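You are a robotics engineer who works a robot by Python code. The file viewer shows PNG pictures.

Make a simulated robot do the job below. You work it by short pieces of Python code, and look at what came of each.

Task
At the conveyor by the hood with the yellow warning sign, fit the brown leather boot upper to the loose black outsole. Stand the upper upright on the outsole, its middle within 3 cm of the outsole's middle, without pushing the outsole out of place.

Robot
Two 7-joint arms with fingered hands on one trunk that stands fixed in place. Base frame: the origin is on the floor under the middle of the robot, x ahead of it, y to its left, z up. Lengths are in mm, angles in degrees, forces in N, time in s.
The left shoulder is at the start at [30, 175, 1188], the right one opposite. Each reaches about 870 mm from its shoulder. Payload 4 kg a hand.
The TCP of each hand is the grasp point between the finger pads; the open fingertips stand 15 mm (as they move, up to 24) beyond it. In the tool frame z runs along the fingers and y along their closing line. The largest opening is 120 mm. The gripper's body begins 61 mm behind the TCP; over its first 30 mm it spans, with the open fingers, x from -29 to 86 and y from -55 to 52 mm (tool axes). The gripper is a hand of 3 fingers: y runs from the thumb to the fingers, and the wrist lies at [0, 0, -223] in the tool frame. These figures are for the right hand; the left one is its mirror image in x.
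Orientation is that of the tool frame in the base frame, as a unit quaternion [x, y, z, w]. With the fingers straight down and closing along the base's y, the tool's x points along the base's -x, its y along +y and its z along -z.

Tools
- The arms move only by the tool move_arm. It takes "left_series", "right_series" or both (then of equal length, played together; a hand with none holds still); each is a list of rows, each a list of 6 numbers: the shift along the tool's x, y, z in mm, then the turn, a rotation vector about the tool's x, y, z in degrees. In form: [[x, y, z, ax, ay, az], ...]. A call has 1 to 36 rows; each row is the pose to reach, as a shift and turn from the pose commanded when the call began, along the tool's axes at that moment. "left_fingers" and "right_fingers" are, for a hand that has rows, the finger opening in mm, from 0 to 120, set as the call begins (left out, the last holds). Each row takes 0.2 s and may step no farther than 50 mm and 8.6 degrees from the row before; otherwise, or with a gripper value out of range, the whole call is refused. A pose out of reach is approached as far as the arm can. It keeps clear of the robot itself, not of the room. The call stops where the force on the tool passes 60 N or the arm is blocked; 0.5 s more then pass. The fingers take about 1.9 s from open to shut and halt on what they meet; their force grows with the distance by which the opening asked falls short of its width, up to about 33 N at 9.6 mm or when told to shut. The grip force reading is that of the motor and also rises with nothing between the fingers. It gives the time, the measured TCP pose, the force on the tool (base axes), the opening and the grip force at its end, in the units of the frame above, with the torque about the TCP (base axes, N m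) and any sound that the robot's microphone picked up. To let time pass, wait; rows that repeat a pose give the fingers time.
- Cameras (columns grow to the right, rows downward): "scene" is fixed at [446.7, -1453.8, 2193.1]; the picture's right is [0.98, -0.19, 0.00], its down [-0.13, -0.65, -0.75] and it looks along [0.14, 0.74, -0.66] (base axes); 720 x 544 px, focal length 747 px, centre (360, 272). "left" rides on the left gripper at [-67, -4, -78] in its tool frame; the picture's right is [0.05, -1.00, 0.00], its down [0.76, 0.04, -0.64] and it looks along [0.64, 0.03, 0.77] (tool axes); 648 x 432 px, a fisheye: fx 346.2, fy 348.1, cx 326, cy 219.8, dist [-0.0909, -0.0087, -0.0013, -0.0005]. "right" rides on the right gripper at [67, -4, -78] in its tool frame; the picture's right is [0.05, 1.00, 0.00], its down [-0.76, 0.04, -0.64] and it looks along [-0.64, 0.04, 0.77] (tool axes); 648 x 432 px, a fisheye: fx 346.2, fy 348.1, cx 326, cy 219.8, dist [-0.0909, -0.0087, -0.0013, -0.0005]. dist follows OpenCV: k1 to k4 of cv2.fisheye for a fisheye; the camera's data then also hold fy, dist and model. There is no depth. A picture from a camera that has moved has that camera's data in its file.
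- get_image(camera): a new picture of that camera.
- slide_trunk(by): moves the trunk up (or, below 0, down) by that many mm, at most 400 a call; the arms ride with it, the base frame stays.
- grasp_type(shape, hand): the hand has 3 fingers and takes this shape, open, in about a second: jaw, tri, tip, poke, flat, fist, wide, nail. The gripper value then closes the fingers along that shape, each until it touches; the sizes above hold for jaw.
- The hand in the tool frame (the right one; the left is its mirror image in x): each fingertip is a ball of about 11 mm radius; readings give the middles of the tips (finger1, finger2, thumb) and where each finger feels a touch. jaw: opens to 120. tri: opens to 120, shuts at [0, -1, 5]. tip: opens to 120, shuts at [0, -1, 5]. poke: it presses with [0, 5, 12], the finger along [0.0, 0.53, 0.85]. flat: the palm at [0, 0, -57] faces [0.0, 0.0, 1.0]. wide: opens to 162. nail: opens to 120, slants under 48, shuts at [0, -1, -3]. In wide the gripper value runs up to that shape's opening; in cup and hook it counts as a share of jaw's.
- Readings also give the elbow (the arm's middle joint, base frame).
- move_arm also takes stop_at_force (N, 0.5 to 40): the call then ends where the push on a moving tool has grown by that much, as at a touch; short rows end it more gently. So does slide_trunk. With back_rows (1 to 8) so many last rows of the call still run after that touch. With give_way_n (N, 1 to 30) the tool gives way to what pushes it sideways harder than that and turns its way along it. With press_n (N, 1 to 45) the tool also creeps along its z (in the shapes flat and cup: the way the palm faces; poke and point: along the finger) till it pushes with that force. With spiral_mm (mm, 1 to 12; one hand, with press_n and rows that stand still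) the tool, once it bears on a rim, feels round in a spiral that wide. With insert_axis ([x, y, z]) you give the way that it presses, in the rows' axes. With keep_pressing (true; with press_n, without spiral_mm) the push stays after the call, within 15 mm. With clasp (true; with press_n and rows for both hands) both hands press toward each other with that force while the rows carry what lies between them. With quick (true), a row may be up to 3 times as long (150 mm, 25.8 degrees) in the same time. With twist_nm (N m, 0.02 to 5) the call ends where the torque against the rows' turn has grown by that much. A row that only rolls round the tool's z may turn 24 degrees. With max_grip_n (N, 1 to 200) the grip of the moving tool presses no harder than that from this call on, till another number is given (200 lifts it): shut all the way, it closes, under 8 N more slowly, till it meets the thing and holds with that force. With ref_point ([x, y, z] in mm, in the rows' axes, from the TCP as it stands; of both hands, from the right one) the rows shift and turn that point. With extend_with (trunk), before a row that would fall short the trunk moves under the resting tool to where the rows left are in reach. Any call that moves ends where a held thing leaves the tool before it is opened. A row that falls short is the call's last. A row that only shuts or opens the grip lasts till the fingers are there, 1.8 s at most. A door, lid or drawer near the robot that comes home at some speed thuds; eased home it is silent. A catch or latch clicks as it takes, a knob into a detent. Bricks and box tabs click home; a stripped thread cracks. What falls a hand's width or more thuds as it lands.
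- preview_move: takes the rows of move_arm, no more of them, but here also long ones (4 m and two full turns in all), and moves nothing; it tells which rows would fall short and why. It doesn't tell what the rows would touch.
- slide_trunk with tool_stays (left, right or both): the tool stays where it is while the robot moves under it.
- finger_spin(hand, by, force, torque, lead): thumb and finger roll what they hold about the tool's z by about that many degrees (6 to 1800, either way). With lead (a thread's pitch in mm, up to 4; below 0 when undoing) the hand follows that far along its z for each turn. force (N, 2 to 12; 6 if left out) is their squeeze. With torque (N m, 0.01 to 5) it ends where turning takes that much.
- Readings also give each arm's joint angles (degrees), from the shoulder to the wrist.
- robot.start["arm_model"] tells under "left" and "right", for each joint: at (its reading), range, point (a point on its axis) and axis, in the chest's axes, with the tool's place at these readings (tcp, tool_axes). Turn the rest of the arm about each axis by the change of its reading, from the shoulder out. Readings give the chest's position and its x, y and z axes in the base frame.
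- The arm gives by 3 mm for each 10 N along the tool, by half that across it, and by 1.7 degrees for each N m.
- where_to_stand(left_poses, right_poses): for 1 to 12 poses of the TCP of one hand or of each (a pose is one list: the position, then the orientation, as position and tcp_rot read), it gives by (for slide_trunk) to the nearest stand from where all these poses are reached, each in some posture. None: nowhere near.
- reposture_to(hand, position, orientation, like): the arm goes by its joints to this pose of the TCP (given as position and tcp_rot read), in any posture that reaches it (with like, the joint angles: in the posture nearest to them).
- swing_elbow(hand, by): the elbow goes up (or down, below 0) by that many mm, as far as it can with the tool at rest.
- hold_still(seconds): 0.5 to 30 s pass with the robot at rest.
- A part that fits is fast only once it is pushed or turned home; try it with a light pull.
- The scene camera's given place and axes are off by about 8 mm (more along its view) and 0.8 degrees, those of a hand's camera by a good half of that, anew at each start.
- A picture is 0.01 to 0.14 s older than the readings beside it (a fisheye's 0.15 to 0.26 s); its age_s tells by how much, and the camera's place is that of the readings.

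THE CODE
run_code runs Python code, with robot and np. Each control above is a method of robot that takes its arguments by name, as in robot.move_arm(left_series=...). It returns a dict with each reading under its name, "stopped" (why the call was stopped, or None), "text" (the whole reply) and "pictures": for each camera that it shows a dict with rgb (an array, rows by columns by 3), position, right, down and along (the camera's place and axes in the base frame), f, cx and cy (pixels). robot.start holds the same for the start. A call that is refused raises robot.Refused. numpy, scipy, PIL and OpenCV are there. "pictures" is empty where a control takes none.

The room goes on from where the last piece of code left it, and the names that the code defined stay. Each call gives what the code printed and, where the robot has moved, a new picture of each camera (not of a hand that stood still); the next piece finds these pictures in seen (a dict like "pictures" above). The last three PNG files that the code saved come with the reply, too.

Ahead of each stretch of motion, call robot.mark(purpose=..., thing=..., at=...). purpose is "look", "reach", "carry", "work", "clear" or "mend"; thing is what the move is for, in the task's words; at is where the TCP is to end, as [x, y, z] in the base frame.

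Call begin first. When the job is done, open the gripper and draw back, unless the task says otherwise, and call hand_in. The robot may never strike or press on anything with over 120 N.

Request:
begin()

```text
The code runs in /workdir/runs/start0.
clock: 0.0
left_position: [366.8, 255.2, 1031.4]
left_tcp_rot: [0.001, 1.0, 0.001, 0.0]
left_contact_force: [0.0, 0.1, -0.1]
left_torque: [0.02, 0.0, 0.01]
left_opening: 120.0
left_finger_force: 0.1
left_shape: jaw
left_fingertips: [[-14.9, 70.1, 4.8], [15.1, 71.8, 4.9], [0.1, -71.7, 3.2]]
left_joint angles: [5.7, 15.7, -3.7, 126.6, -31.1, 38.6, 105.5]
left_elbow: [153.2, 294.5, 1475.3]
right_position: [492.0, -156.2, 1013.7]
right_tcp_rot: [0.001, 1.0, 0.0, 0.0]
right_contact_force: [0.2, 1.0, -0.2]
right_torque: [0.02, 0.03, -0.01]
right_opening: 120.1
right_finger_force: 0.1
right_shape: jaw
right_fingertips: [[15.1, 70.1, 5.3], [-14.9, 70.2, 5.0], [-0.4, -72.3, 3.1]]
right_joint angles: [-3.1, 37.3, 1.6, 100.6, -29.0, 47.5, -64.9]
right_elbow: [259.4, -249.0, 1420.0]
trunk travel left (down, up): [-250.0, 290.0]
chest position: [-0.0, -1.5, 1188.3]
chest axes: [[1.0, 0.0004, -0.0004], [-0.0004, 1.0, 0.0], [0.0004, 0.0, 1.0]]
at 0 s; pictures: scene, right, left
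```

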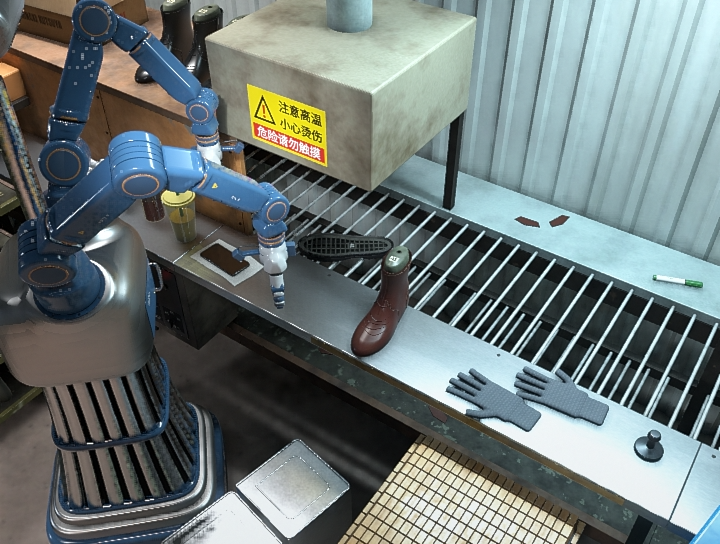

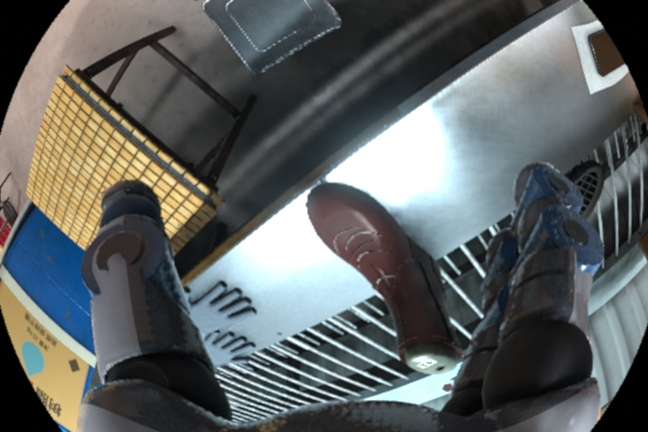

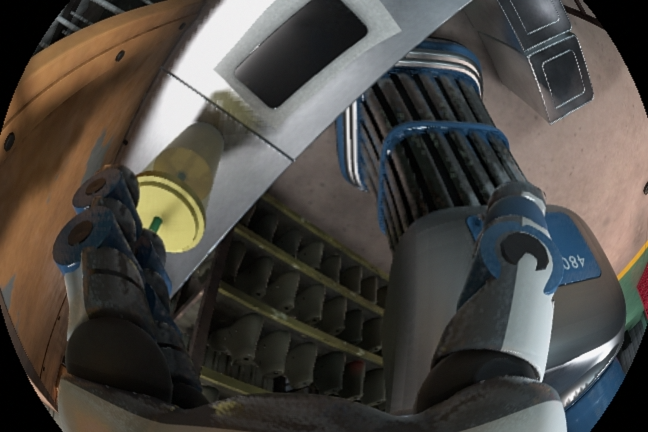

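```python
from PIL import Image
import cv2, os
print(robot.start.keys())
P=robot.start['pictures']
for k,v in P.items():
    print(k,{a:(b if a!='rgb' else b.shape) for a,b in v.items()})
def crop(img,box,s,name):
    im=Image.fromarray(img).crop(box)
    im=im.resize((int(im.width*s),int(im.height*s)),Image.BICUBIC)
    im.save(name)
crop(P['scene']['rgb'],(270,200,470,380),5,'a.png')
crop(P['right']['rgb'],(280,130,648,410),3,'b.png')
print(os.getcwd())
```

```text
dict_keys(['stopped', 'text', 'clock', 'left_position', 'left_tcp_rot', 'left_contact_force', 'left_torque', 'left_opening', 'left_finger_force', 'left_shape', 'left_fingertips', 'left_joint angles', 'left_elbow', 'right_position', 'right_tcp_rot', 'right_contact_force', 'right_torque', 'right_opening', 'right_finger_force', 'right_shape', 'right_fingertips', 'right_joint angles', 'right_elbow', 'trunk travel left (down, up)', 'chest position', 'chest axes', 'pictures', 'arm_model'])
scene {'position': array([  446.7, -1453.8,  2193.1]), 'right': array([ 0.9816, -0.1909,  0.    ]), 'down': array([-0.1262, -0.6489, -0.7504]), 'along': array([ 0.1433,  0.7366, -0.661 ]), 'f': 747.3, 'cx': 360.0, 'cy': 272.0, 'age_s': 0.021, 'rgb': (544, 720, 3)}
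right {'position': array([ 427. , -160.1, 1091.9]), 'right': array([-5.340e-02,  9.986e-01, -6.000e-04]), 'down': array([0.7642, 0.0412, 0.6436]), 'along': array([ 0.6428,  0.0339, -0.7653]), 'f': 346.2, 'cx': 326.0, 'cy': 219.8, 'fy': 348.1, 'dist': array([-0.0909, -0.0087, -0.0013, -0.0005]), 'model': 'fisheye', 'age_s': 0.23, 'rgb': (432, 648, 3)}
left {'position': array([ 434. ,  252.1, 1110.5]), 'right': array([-5.240e-02, -9.986e-01, -7.000e-04]), 'down': array([-0.7634,  0.0395,  0.6447]), 'along': array([-0.6437,  0.0343, -0.7645]), 'f': 346.2, 'cx': 326.0, 'cy': 219.8, 'fy': 348.1, 'dist': array([-0.0909, -0.0087, -0.0013, -0.0005]), 'model': 'fisheye', 'age_s': 0.204, 'rgb': (432, 648, 3)}
/workdir/runs/start0
at 0 s; pictures: a.png, b.png
```

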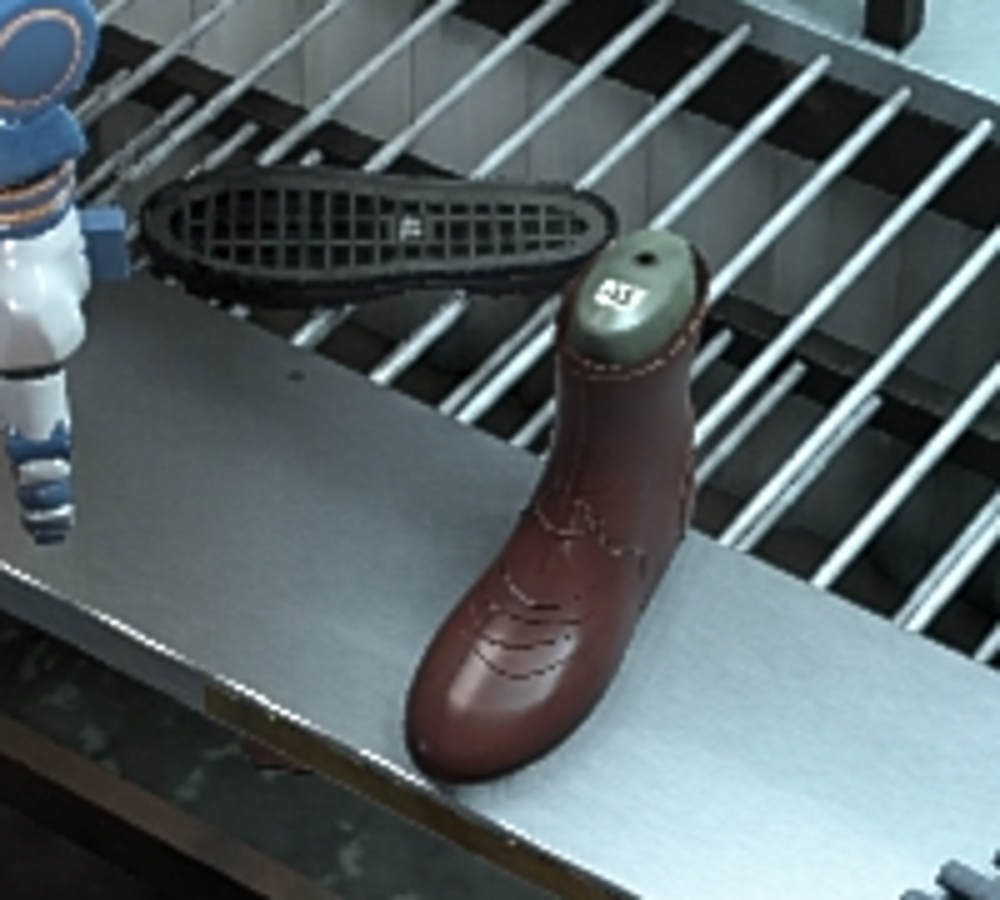

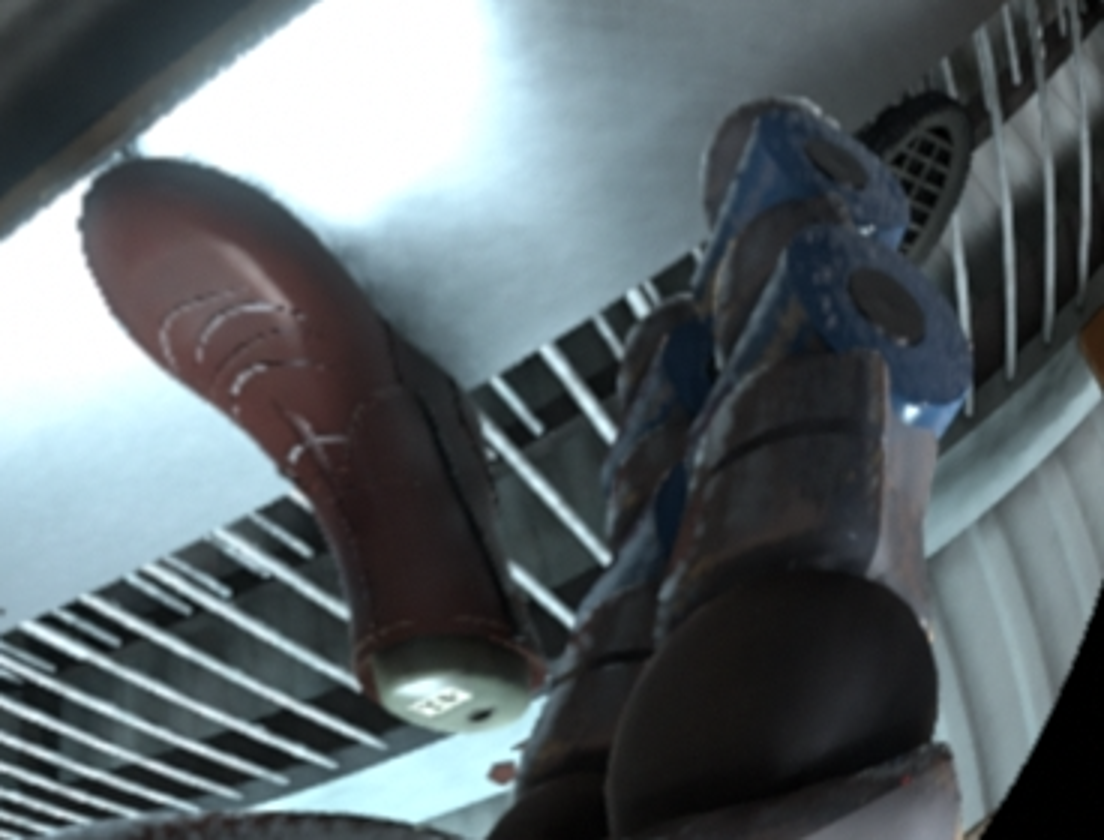

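```python
def ray(c,u,v):
    if c.get('model')=='fisheye':
        K=np.array([[c['f'],0,c['cx']],[0,c['fy'],c['cy']],[0,0,1]])
        x=(u-c['cx'])/c['f']; y=(v-c['cy'])/c['fy']
        td=np.hypot(x,y); k=c['dist']; t=td
        for _ in range(30):
            fv=t*(1+k[0]*t**2+k[1]*t**4+k[2]*t**6+k[3]*t**8)-td
            d=1+3*k[0]*t**2+5*k[1]*t**4+7*k[2]*t**6+9*k[3]*t**8
            t-=fv/d
        s=np.sin(t)/td if td>1e-9 else 1
        d=x*s*c['right']+y*s*c['down']+np.cos(t)*c['along']
    else:
        d=(u-c['cx'])/c['f']*c['right']+(v-c['cy'])/c['f']*c['down']+c['along']
    return np.array(c['position'],float),d/np.linalg.norm(d)
def proj(c,p):
    q=np.array(p,float)-c['position']
    x,y,z=q@c['right'],q@c['down'],q@c['along']
    if c.get('model')=='fisheye':
        r=np.hypot(x,y); t=np.arctan2(r,z); k=c['dist']
        td=t*(1+k[0]*t**2+k[1]*t**4+k[2]*t**6+k[3]*t**8)
        return np.array([c['cx']+c['f']*td*x/r,c['cy']+c['fy']*td*y/r])
    return np.array([c['cx']+c['f']*x/z,c['cy']+c['f']*y/z])
def tri(*rs):
    A=np.zeros((3,3));b=np.zeros(3)
    for o,d in rs:
        M=np.eye(3)-np.outer(d,d);A+=M;b+=M@o
    p=np.linalg.solve(A,b)
    return p.round(1),[round(float(np.linalg.norm(np.cross(p-o,d))),1) for o,d in rs]
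def onz(c,u,v,z):
    o,d=ray(c,u,v);return (o+d*(z-o[2])/d[2]).round(1)
S=P['scene'];R0=P['right'];L0=P['left']
print('hole',tri(ray(S,399,251.8),ray(R0,440.3,368.3)))
print('label',tri(ray(S,394,259),ray(R0,427,364)))
print('toe',tri(ray(S,358,355),ray(R0,312,188)))
crop(S['rgb'],(140,130,330,320),5,'a.png')
crop(R0['rgb'],(450,0,648,260),4,'b.png')
crop(L0['rgb'],(100,0,450,280),3,'c.png')
```

```text
hole (array([840.5,  24. , 911.3]), [7.2, 7.2])
label (array([820.3,  -2.9, 911.9]), [7.1, 7.1])
toe (array([ 686.5, -160.4,  735.5]), [10.0, 10.0])
at 0 s; pictures: a.png, b.png, c.png
```

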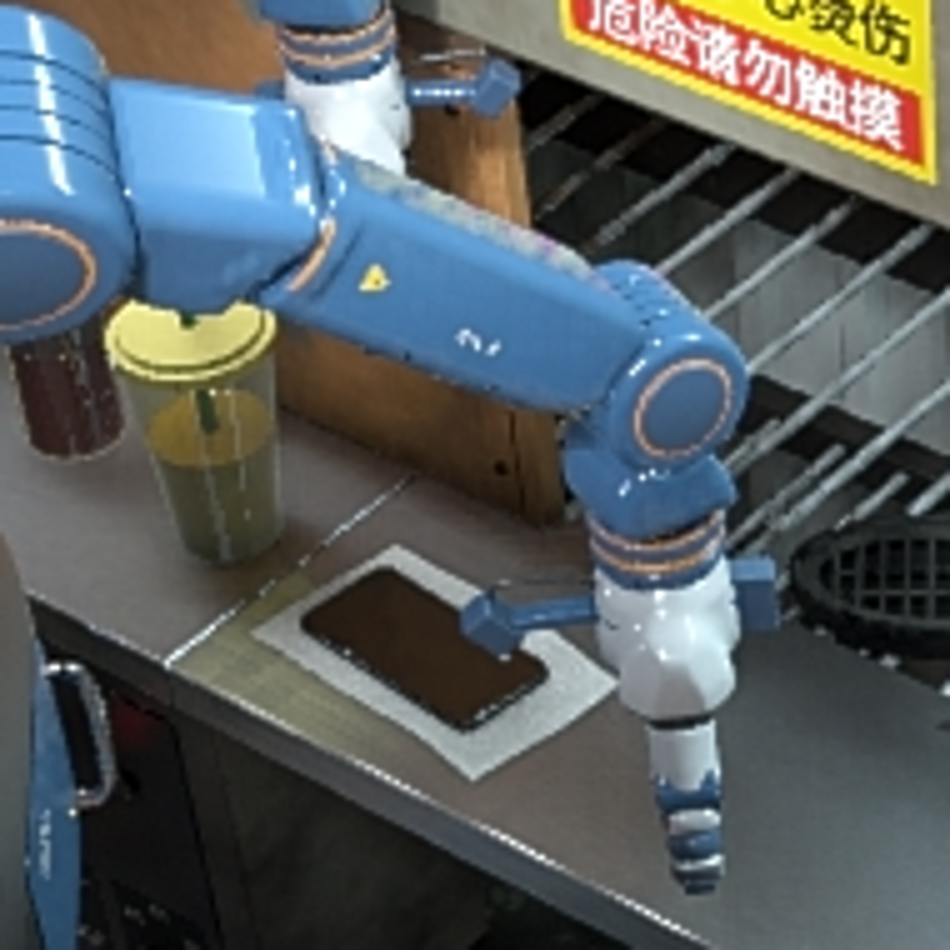

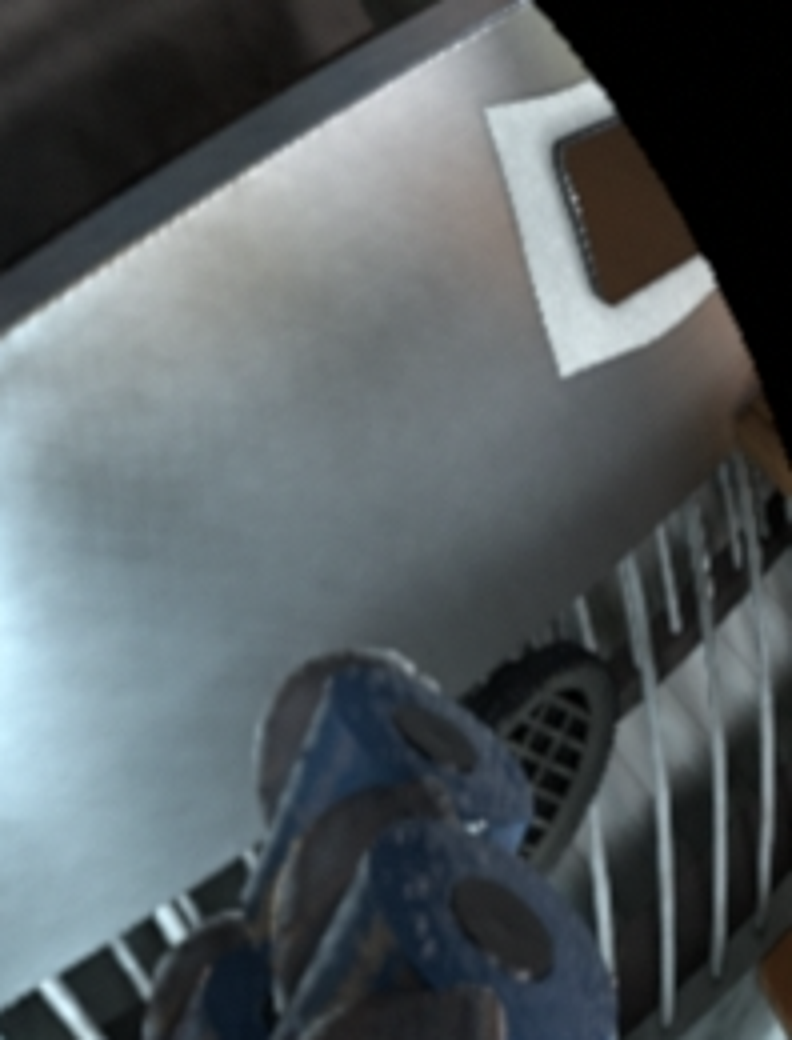

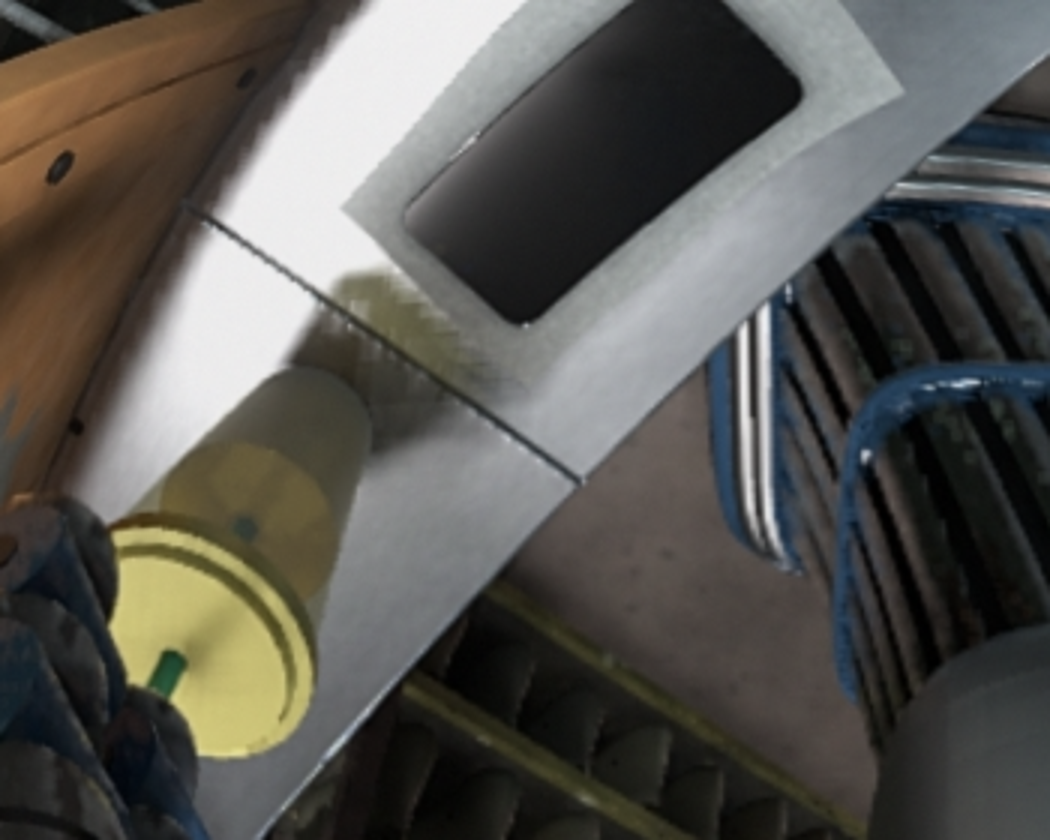

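```python
print('paper FR',tri(ray(S,234.6,285.6),ray(R0,571.75,27.25),ray(L0,401,31)))
print('paper FR RL',tri(ray(R0,571.75,27.25),ray(L0,401,31)))
print('paper BR',tri(ray(S,140+617/5,130+682/5),ray(R0,450+562/4,377/4)))
print('paper BL',tri(ray(S,140+393/5,130+545/5),ray(L0,100+343/3,208/3)))
print('seam F',tri(ray(S,140+168/5,130+662/5),ray(L0,100+583/3,483/3)))
print('seam B',tri(ray(S,140+410/5,130+480/5),ray(L0,100+186/3,205/3)))
from scipy.spatial.transform import Rotation as Rot
st=robot.start
def tips(st,h):
    Rm=Rot.from_quat(st[h+'_tcp_rot']).as_matrix()
    return [np.array(st[h+'_position'])+Rm@np.array(t) for t in st[h+'_fingertips']]
for t in tips(st,'right'):
    uv=proj(S,t);print(t.round(1),uv, (uv-[140,130])*5, proj(R0,t))
print(proj(S,R0['position']),(proj(S,R0['position'])-[140,130])*5,(proj(S,L0['position'])-[140,130])*5)
print(st['arm_model']['right'])
```

```text
paper FR (array([387.2, 171.1, 733.3]), [11.9, 10.4, 6.9])
paper FR RL (array([381.6, 170.1, 719.5]), [3.0, 3.0])
paper BR (array([478.7, 218.8, 749.7]), [11.3, 11.3])
paper BL (array([359.1, 374.9, 761.8]), [3.7, 3.7])
seam F (array([225.3, 301.5, 750.6]), [0.1, 0.1])
seam B (array([373.4, 439.8, 760.2]), [3.1, 3.1])
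[ 477.   -86.1 1008.4] [263.6919657  271.02154992] [618.45982852 705.10774962] [533.80156298 183.31850568]
[ 507.   -86.  1008.7] [276.14234138 269.34683013] [680.71170689 696.73415066] [505.83520817 247.46701612]
[ 492.3 -228.5 1010.6] [276.37653999 310.234135  ] [681.88269993 901.170675  ] [121.25909897 204.66417625]
[241.40138577 267.25466772] [507.00692887 686.27333862] [458.79480789 154.41566771]
{'at': [-3.09, 37.28, 1.56, 100.6, -28.96, 47.55, -64.88], 'range': [[-129.0, 129.0], [-84.0, 118.0], [-147.0, 147.0], [2.0, 147.0], [-164.0, 164.0], [-115.0, 115.0], [-172.0, 172.0]], 'point': [[29.6, -120.2, -150.1], [29.6, -175.0, 0.2], [89.9, -199.2, 76.0], [259.3, -245.8, 233.2], [351.6, -221.7, 190.1], [491.2, -156.3, 49.1], [491.3, -156.3, -20.9]], 'axis': [[0.0003, 0.3429, -0.9394], [-0.0541, 0.938, 0.3424], [0.6045, -0.2422, 0.7589], [-0.0757, 0.9309, 0.3574], [0.6683, 0.3133, -0.6747], [-0.4246, 0.9054, 0.0], [0.0003, 0.0001, -1.0]], 'slides': [False, False, False, False, False, False, False], 'tcp': [491.3, -156.3, -173.5], 'tool_axes': [[-1.0, -0.0001, -0.0003], [-0.0001, 1.0, 0.0001], [0.0003, 0.0001, -1.0]]}
at 0 s; pictures: none, as the robot has not moved
```

```python
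for z in (730,750,770):
    print(z,'sole toe',onz(S,298,244,z),'heel',onz(S,394,244,z),'mid',onz(S,346,245,z))
    print('  leg foot',onz(S,449,208,z), 'ledge edges',onz(S,300,256,z),onz(S,470,332,z),onz(S,270,313,z),onz(S,398,379,z))
crop(S['rgb'],(190,0,500,260),3.5,'a.png')
crop(S['rgb'],(285,220,425,280),8,'b.png')
crop(S['rgb'],(340,235,430,365),8,'c.png')
```

```text
730 sole toe [600.6 341.9 730. ] heel [892.2 285.2 730. ] mid [745.5 308.7 730. ]
  leg foot [1111.2  432.7  730. ] ledge edges [599.1 283.5 730. ] [1009.9 -122.2  730. ] [484.5  54.8 730. ] [ 780.2 -246.7  730. ]
750 sole toe [598.5 317.3 750. ] heel [886.1 261.4 750. ] mid [741.4 284.6 750. ]
  leg foot [1102.1  407.   750. ] ledge edges [597.  259.8 750. ] [1002.2 -140.5  750. ] [484.   34.1 750. ] [ 775.6 -263.2  750. ]
770 sole toe [596.4 292.8 770. ] heel [880.  237.7 770. ] mid [737.4 260.6 770. ]
  leg foot [1093.   381.2  770. ] ledge edges [595. 236. 770.] [ 994.5 -158.7  770. ] [483.5  13.5 770. ] [ 771.1 -279.7  770. ]
at 0 s; pictures: a.png, b.png, c.png
```

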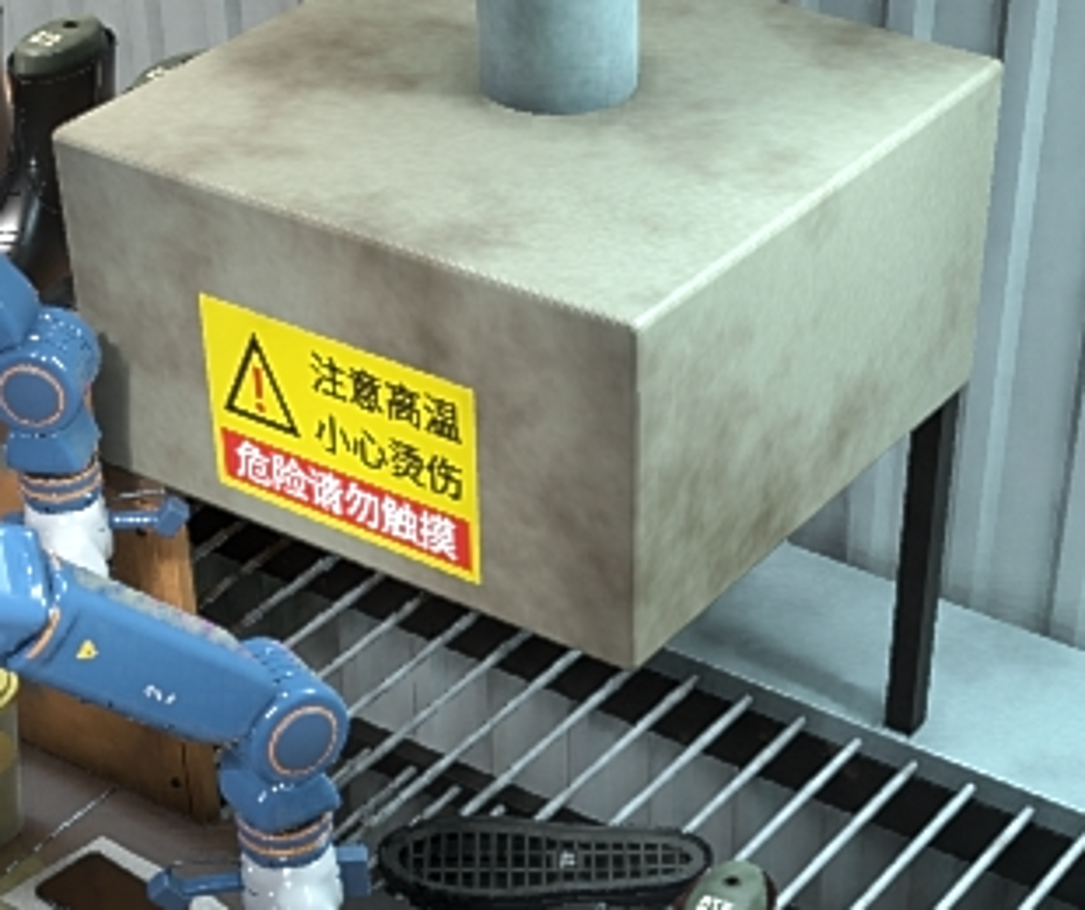

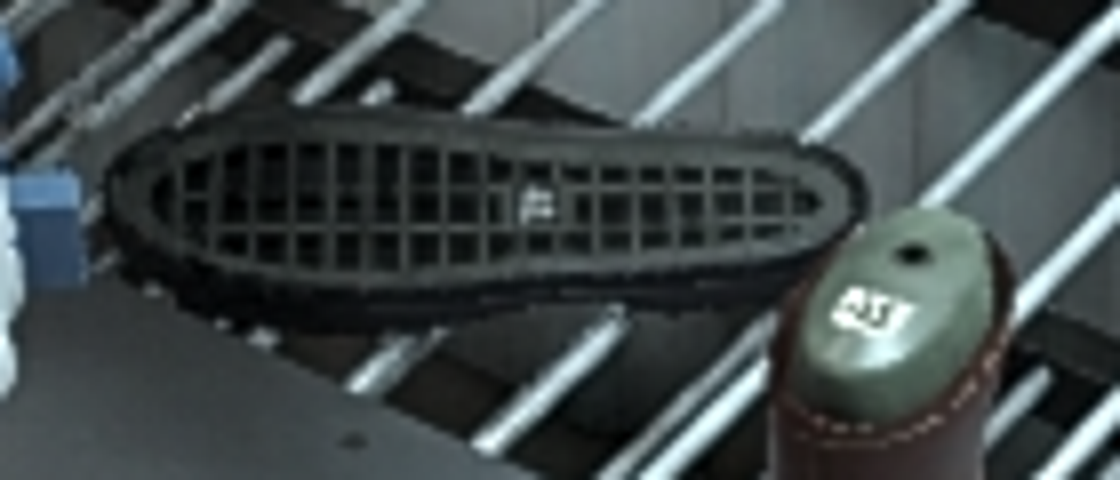

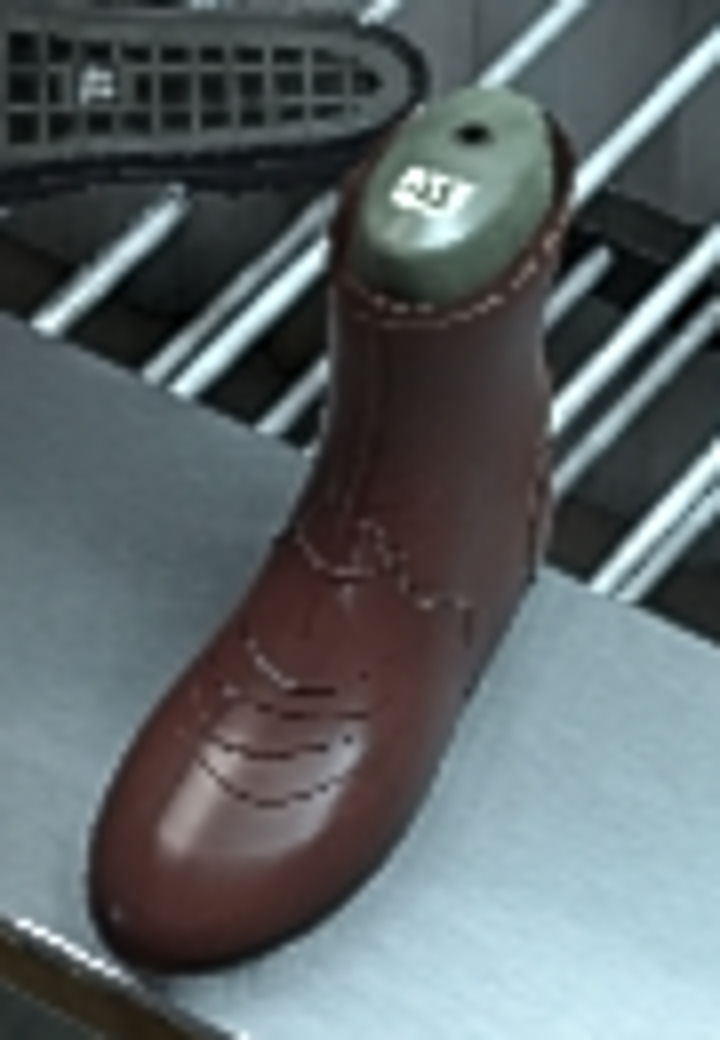

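```python
def onplane(c,u,v,p0,n):
    o,d=ray(c,u,v);n=np.array(n,float);return (o+d*((np.array(p0)-o)@n)/(d@n)).round(1)
zt=740
foot=onz(S,190+912/3.5,735/3.5,zt);print(foot)
a=onz(S,270,313,zt);b=onz(S,640,513,zt);print(a,b,np.degrees(np.arctan2(*(b-a)[[1,0]])))
al=(b-a)/np.linalg.norm(b-a);print(al)
for nm,(u,v) in dict(FRb=(633,668),FRt=(637,326),BRt=(1002,65),BRb=(970,380)).items():
    print(nm,onplane(S,190+u/3.5,v/3.5,foot+al*15,al))
FRb=onplane(S,190+633/3.5,668/3.5,foot+al*15,al)
ac=np.array([-al[1],al[0],0])
for nm,(u,v) in dict(FLt=(54,135),FLb=(100,462)).items():
    print(nm,onplane(S,190+u/3.5,v/3.5,FRb,ac))
print('wood',onz(S,140+545/5,130+527/5,zt))
w=onz(S,140+545/5,130+527/5,zt)
print(onplane(S,140+520/5,130+100/5,w,ac))
```

```text
[1108.6  408.4  740. ]
[484.3  44.5 740. ] [1203.6 -720.3  740. ] -46.75604180336918
[ 0.68510618 -0.72844322  0.        ]
FRb [ 771.3   70.6 1094.7]
FRt [ 771.3   70.6 1367.5]
BRt [1125.8  404.  1378.4]
BRb [1127.5  405.6 1107.6]
FLt [ 407.   457.9 1359.9]
FLb [ 406.4  458.5 1080.2]
wood [455.3 400.8 740. ]
[ 471.   384.1 1058.3]
at 0 s; pictures: none, as the robot has not moved
```

```python
from PIL import ImageDraw
def cropg(c,box,s,name,pts=(),gamma=1.0,grid=10):
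    img=(255*(c['rgb']/255.)**gamma).astype(np.uint8)
    im=Image.fromarray(img).crop(box)
    im=im.resize((int(im.width*s),int(im.height*s)),Image.BICUBIC)
    d=ImageDraw.Draw(im)
    if grid:
        for u in range((box[0]//grid+1)*grid,box[2],grid):
            x=(u-box[0])*s; d.line([x,0,x,6],fill=(255,255,0)); d.text((x+2,6),str(u),fill=(255,255,0))
        for v in range((box[1]//grid+1)*grid,box[3],grid):
            y=(v-box[1])*s; d.line([0,y,6,y],fill=(255,255,0)); d.text((8,y-5),str(v),fill=(255,255,0))
    for p in pts:
        uv=proj(c,p) if len(p)==3 else p
        x,y=(uv[0]-box[0])*s,(uv[1]-box[1])*s
        d.ellipse([x-2.5,y-2.5,x+2.5,y+2.5],fill=(255,0,0))
    im.save(name)
am=st['arm_model']['right'];ch=np.array(st['chest position'])
pts=[np.array(p)+ch for p in am['point']]+tips(st,'right')+[R0['position']]
aml=st['arm_model']['left']
pts+=[np.array(p)+ch for p in aml['point']]+tips(st,'left')+[L0['position']]
cropg(S,(225,180,315,320),8,'a.png',pts)
cropg(S,(0,0,310,330),3.3,'b.png',pts,grid=20)
cropg(R0,(0,0,648,432),2,'c.png',tips(st,'right'),gamma=0.7,grid=40)
```

```text
at 0 s; pictures: a.png, b.png, c.png
```

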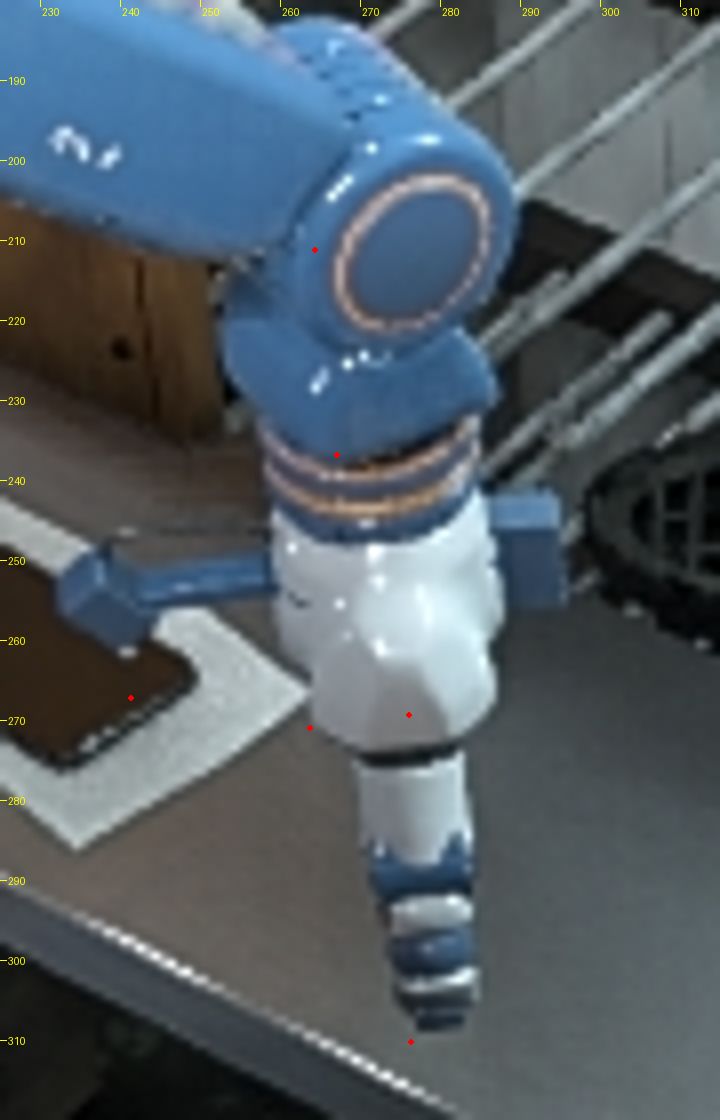

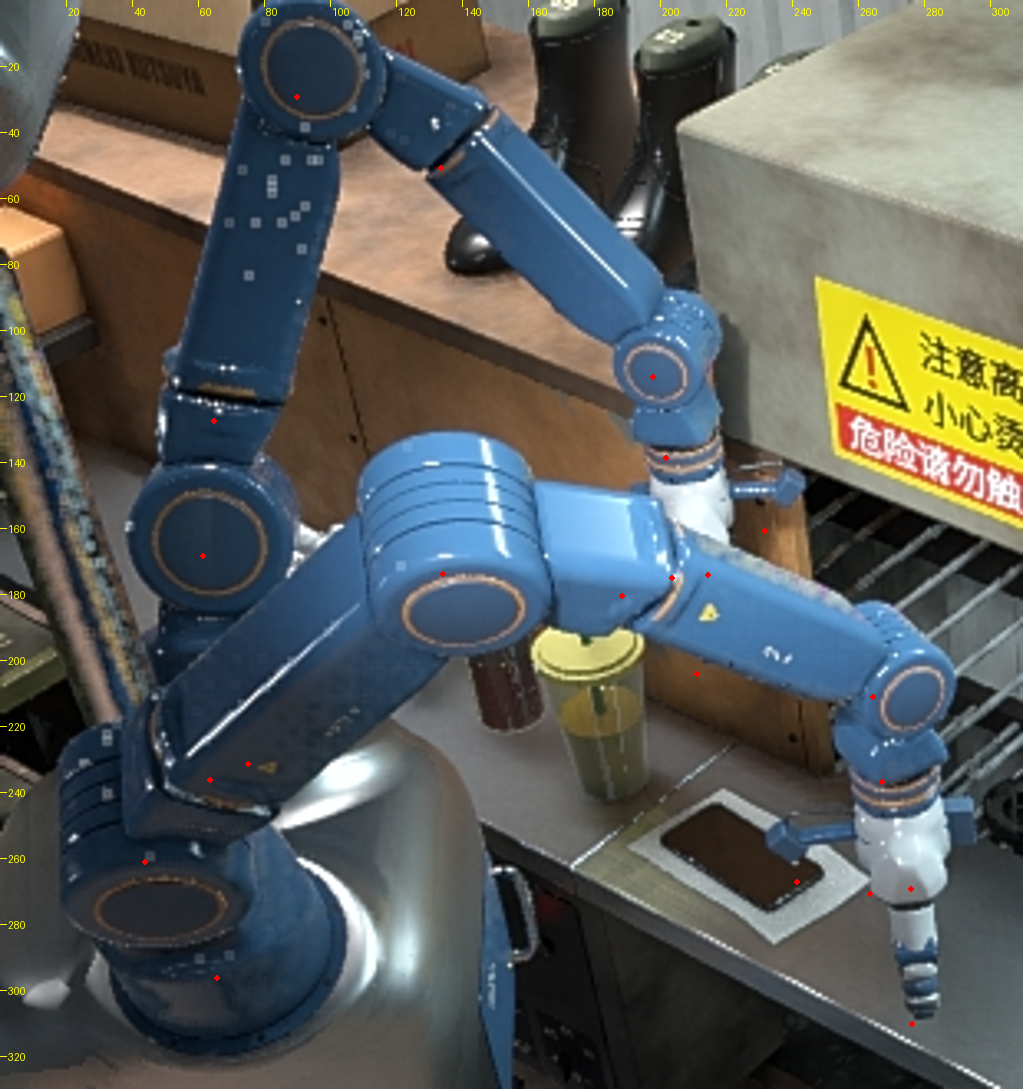

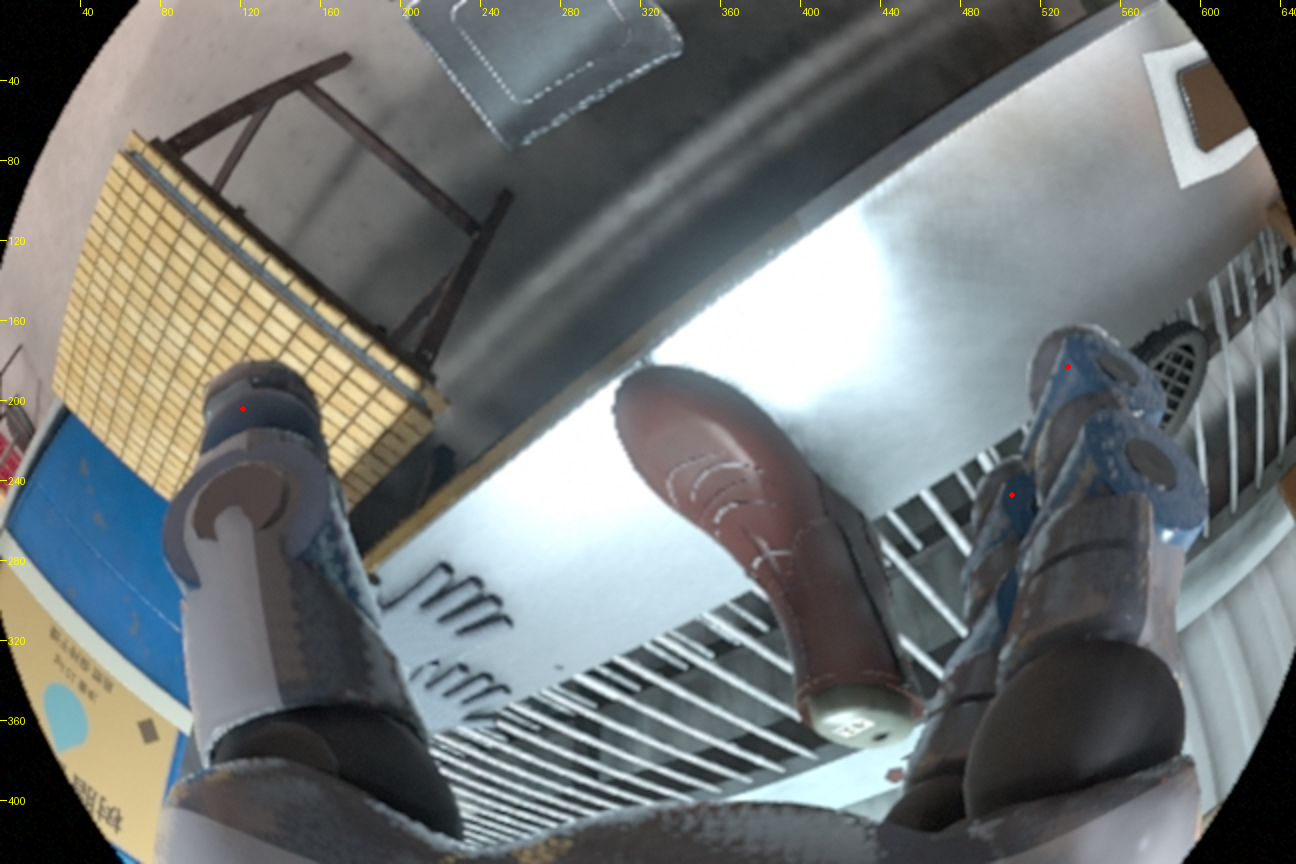

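```python
cropg(S,(380,320,560,480),6,'a.png')
cropg(R0,(170,170,330,380),5,'b.png')
cropg(S,(190,400,480,544),4,'c.png',grid=20)
```

```text
at 0 s; pictures: a.png, b.png, c.png
```

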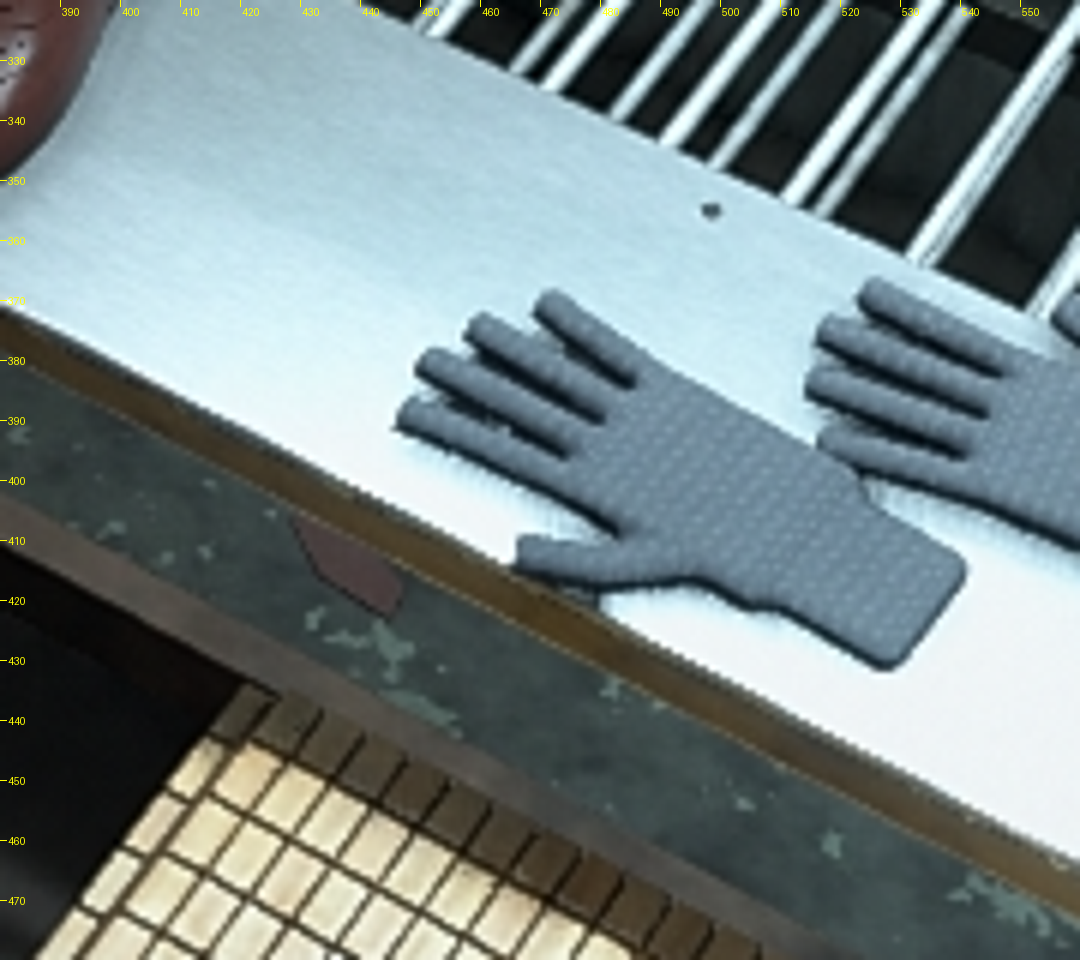

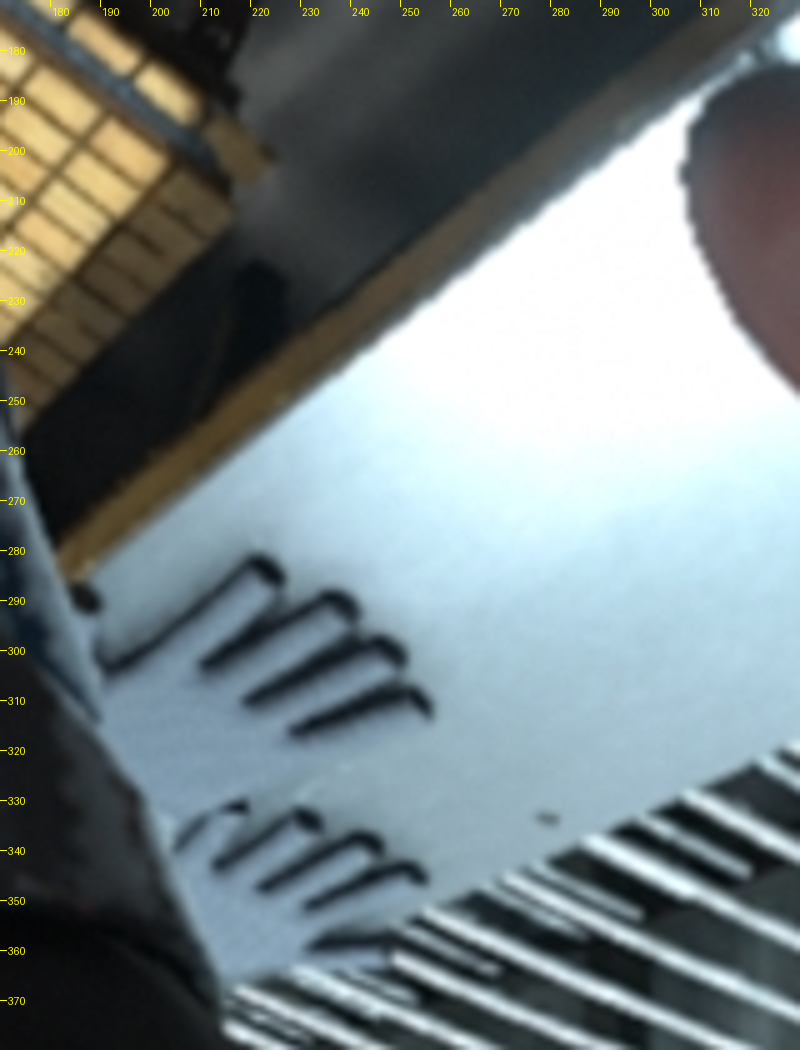

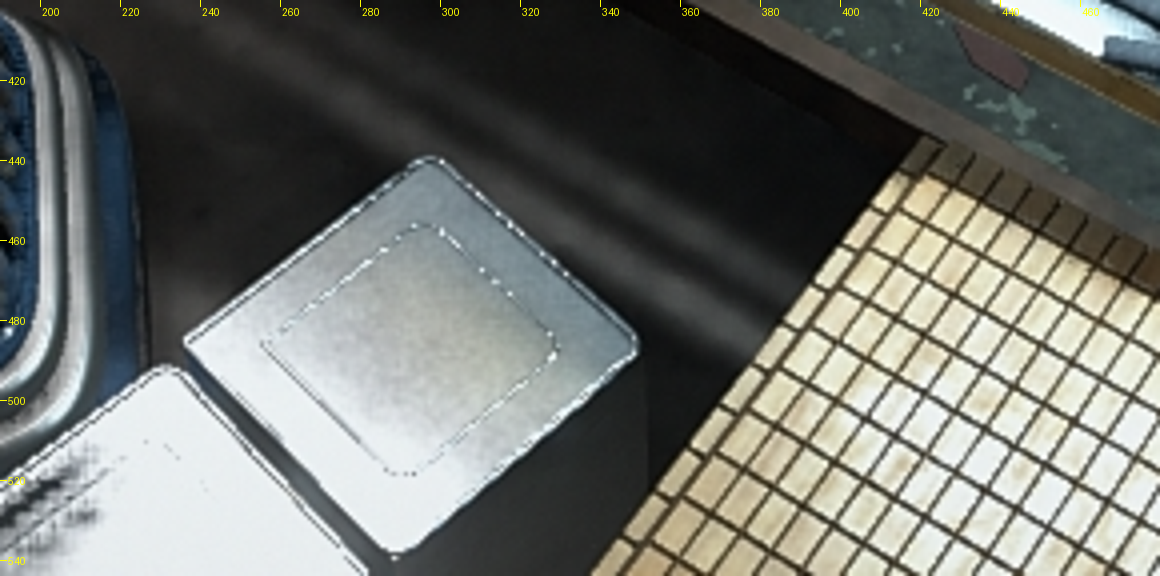

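```python
from scipy.optimize import least_squares
def adj(c,dp,dr,local=False):
    c2=dict(c)
    M=np.array([c['right'],c['down'],c['along']]).T
    U,_,Vt=np.linalg.svd(M);M=U@Vt
    M2=M@Rot.from_rotvec(np.radians(dr)).as_matrix()
    c2['position']=np.array(c['position'])+M@np.array(dp)
    c2['right'],c2['down'],c2['along']=M2.T
    return c2
cams={'S':S,'R0':R0,'L0':L0}
kind={'S':0,'R0':1,'L0':2}
# name: (dz above ledge or None, obs)
obs={
'paperFR':(1,{'S':(234.6,285.8),'R0':(571.75,27.25),'L0':(401,31)}),
'paperBR':(1,{'S':(263.8,266.3),'R0':(590.5,94.3)}),
'paperBL':(1,{'S':(218.6,239),'L0':(214.3,69.3)}),
'seamF':(0,{'S':(173.6,262.4),'L0':(294.3,161)}),
'seamB':(0,{'S':(222,226),'L0':(162,68.3)}),
'screw':(1,{'S':(498.5,355),'R0':(279.5,333.6)}),
'gl1':(None,{'S':(485.5,384),'R0':(228.3,316.6)}),
'gl2':(None,{'S':(480.3,390),'R0':(219,310.4)}),
'gl3':(None,{'S':(475,395.5),'R0':(210,303.2)}),
'hole':(None,{'S':(398.9,251.7),'R0':(440.3,368.3)}),
'label':(None,{'S':(393.9,259),'R0':(427,364)}),
'can1':(None,{'S':(297.8,438.5),'R0':(342,23)}),
'can2':(None,{'S':(350,486.5),'R0':(255.5,75)}),
}
amr=st['arm_model']['right'];aml=st['arm_model']['left']
rings=[(amr,5,(276.6,211.6),0),(amr,3,(140.6,185.2),1),(amr,1,(49.1,275.8),2),(aml,5,(199.4,112.7),0),(aml,3,(94.8,20.6),1),(aml,1,(63.6,163.9),2)]
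def bundle(cams,kind,obs,verbose=True):
    names=list(obs)
    x0=np.concatenate([np.zeros(18),[740,40,50,50]]+[tri(*[ray(cams[k],*uv) for k,uv in obs[n][1].items()])[0] for n in names])
    def C(x): return {k:adj(c,x[6*kind[k]:6*kind[k]+3],x[6*kind[k]+3:6*kind[k]+6]) for k,c in cams.items()}
    def res(x):
        cs=C(x);r=[x[0:3]/[5,5,9],x[3:6]/0.5,x[6:9]/3,x[9:12]/0.3,x[12:15]/3,x[15:18]/0.3]
        for am_,j,uv,k in rings:
            ax=np.array(am_['axis'][j]);p=np.array(am_['point'][j])+ch
            if ax@(S['position']-p)<0: ax=-ax
            r.append((proj(cs['S'],p+ax*x[19+k])-uv)/1.5)
        r.append((proj(cs['S'],tips(st,'right')[2])-(279.8,304))/1.0)
        for i,n in enumerate(names):
            p=x[22+3*i:25+3*i]
            if obs[n][0] is not None: r.append([(p[2]-x[18]-obs[n][0])/1.0])
            for k,uv in obs[n][1].items(): r.append((proj(cs[k],p)-uv)/0.8)
        return np.concatenate(r)
    s=least_squares(res,x0,loss='soft_l1');x=s.x;cs=C(x)
    pts={n:x[22+3*i:25+3*i] for i,n in enumerate(names)}
    if verbose:
        print(x[:18].reshape(3,6).round(2),x[18:22].round(1),s.cost)
        for n in names: print(n,pts[n].round(1),{k:(proj(cs[k],pts[n])-uv).round(1).tolist() for k,uv in obs[n][1].items()})
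    return x,cs,pts
X,CS,PT=bundle(cams,kind,obs)
```

```text
[[-1.77  0.44  4.85 -0.46 -0.24 -0.44]
 [-0.02 -1.06 -0.9   0.11  0.07  0.03]
 [ 0.23 -1.47 -0.35  0.1   0.13 -0.14]] [719.5  32.   43.6  54.9] 5.26066870745689
paperFR [381.7 169.8 720.4] {'S': [-0.5, -0.2], 'R0': [0.1, -0.3], 'L0': [0.1, -0.5]}
paperBR [473.4 237.3 720.5] {'S': [-0.0, 0.3], 'R0': [0.2, 0.1]}
paperBL [347.8 389.8 720.5] {'S': [0.2, 0.4], 'L0': [-0.1, 0.1]}
seamF [209.7 304.7 719.6] {'S': [-0.1, 0.2], 'L0': [-0.1, -0.1]}
seamB [363.9 461.4 719.3] {'S': [1.0, -1.0], 'L0': [0.3, 0.3]}
screw [1048.2 -223.5  720.5] {'S': [0.1, -0.1], 'R0': [-0.0, -0.1]}
gl1 [ 980.4 -320.1  731.8] {'S': [0.0, -0.1], 'R0': [-0.0, -0.0]}
gl2 [ 962.  -335.9  731.5] {'S': [0.1, -0.1], 'R0': [-0.0, -0.1]}
gl3 [ 943.4 -350.3  730.3] {'S': [-0.2, 0.3], 'R0': [0.1, 0.2]}
hole [826.7  14.7 910.4] {'S': [0.0, 0.0], 'R0': [0.0, 0.0]}
label [807.4 -11.2 910.6] {'S': [-0.0, -0.2], 'R0': [-0.1, -0.1]}
can1 [ 509.2 -121.3  347.5] {'S': [-0.7, 0.2], 'R0': [0.0, 0.5]}
can2 [ 636.5 -306.7  346.1] {'S': [0.4, -0.2], 'R0': [-0.1, -0.3]}
at 0 s; pictures: none, as the robot has not moved
```

```python
Sc,Rc,Lc=CS['S'],CS['R0'],CS['L0']
zt=719.5
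a=onz(Sc,173.6,262.4,zt);b=onz(Sc,560,465.5,zt);print(a,b,np.degrees(np.arctan2(*(b-a)[[1,0]])))
al=(b-a)/np.linalg.norm(b-a);ac=np.array([-al[1],al[0],0]);print(al,ac)
foot=onz(Sc,190+912/3.5,735/3.5,zt);print('foot',foot)
for nm,(u,v) in dict(FRb=(633,668),FRt=(637,326),BRt=(1002,65),BRb=(970,380)).items():
    print(nm,onplane(Sc,190+u/3.5,v/3.5,foot+al*15,al))
FRb=onplane(Sc,190+633/3.5,668/3.5,foot+al*15,al)
for nm,(u,v) in dict(FLt=(54,135),FLb=(100,462)).items():
    print(nm,onplane(Sc,190+u/3.5,v/3.5,FRb,ac))
w=onz(Sc,140+545/5,130+527/5,zt);print('wood',w,onz(Sc,140+565/5,130+520/5,zt), onplane(Sc,70,90/3.3+30,w,ac),onplane(Sc,600/3.3,380/3.3,w,ac))
print('cup',onz(Sc,140+235/5,130+530/5,zt))
def projN(c,Pn):
    q=Pn-c['position'];x,y,z=q@c['right'],q@c['down'],q@c['along']
    if c.get('model')=='fisheye':
        r=np.hypot(x,y)+1e-9; t=np.arctan2(r,z); k=c['dist']
        td=t*(1+k[0]*t**2+k[1]*t**4+k[2]*t**6+k[3]*t**8)
        u,v=c['cx']+c['f']*td*x/r,c['cy']+c['fy']*td*y/r
        u=np.where(t>1.45,-99,u)
        return u,v
    return c['cx']+c['f']*x/z,c['cy']+c['f']*y/z
def ortho(c,z,xr,yr,s,name=None,gamma=0.7,g=50):
    # picture: x to the right, y up
    xs=np.arange(xr[0],xr[1],1/s);ys=np.arange(yr[1],yr[0],-1/s)
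    Xg,Yg=np.meshgrid(xs,ys);u,v=projN(c,np.stack([Xg,Yg,np.full_like(Xg,z)],-1))
    img=(255*(c['rgb']/255.)**gamma).astype(np.uint8)
    o=cv2.remap(img,(u-0.5).astype(np.float32),(v-0.5).astype(np.float32),cv2.INTER_CUBIC)
    im=Image.fromarray(o);d=ImageDraw.Draw(im)
    for x in range(int(np.ceil(xr[0]/g))*g,xr[1],g):
        d.text(((x-xr[0])*s+2,2),str(x),fill=(255,255,0))
        for y in range(int(np.ceil(yr[0]/g))*g,yr[1],g):
            px,py=(x-xr[0])*s,(yr[1]-y)*s
            d.line([px-3,py,px+3,py],fill=(255,255,0));d.line([px,py-3,px,py+3],fill=(255,255,0))
    for y in range(int(np.ceil(yr[0]/g))*g,yr[1],g): d.text((2,(yr[1]-y)*s-5),str(y),fill=(255,255,0))
    if name: im.save(name)
    return im
ortho(Sc,745,(520,950),(200,420),2.5,'a.png');ortho(Rc,745,(520,950),(200,420),2.5,'b.png')
i1=ortho(Sc,730,(600,920),(-220,120),2);i2=ortho(Rc,730,(600,920),(-220,120),2)
Image.fromarray(np.hstack([np.array(i1),np.array(i2)])).save('c.png')
```

```text
[210.  305.8 719.5] [1079.3 -571.8  719.5] -45.27222588100009
[ 0.70373918 -0.71045842  0.        ] [0.71045842 0.70373918 0.        ]
foot [1095.4  407.9  719.5]
FRb [ 755.8   50.4 1091.4]
FRt [ 754.7   49.3 1362.9]
BRt [1108.2  399.5 1363.1]
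BRb [1111.8  403.1 1090.8]
FLt [ 392.5  417.2 1356.6]
FLb [ 392.3  417.4 1081.2]
wood [441.1 393.8 719.5] [453.9 398.6 719.5] [ -46.6  886.1 1119.8] [ 290.3  546.  1072.1]
cup [251.1 425.4 719.5]
at 0 s; pictures: a.png, b.png, c.png
```

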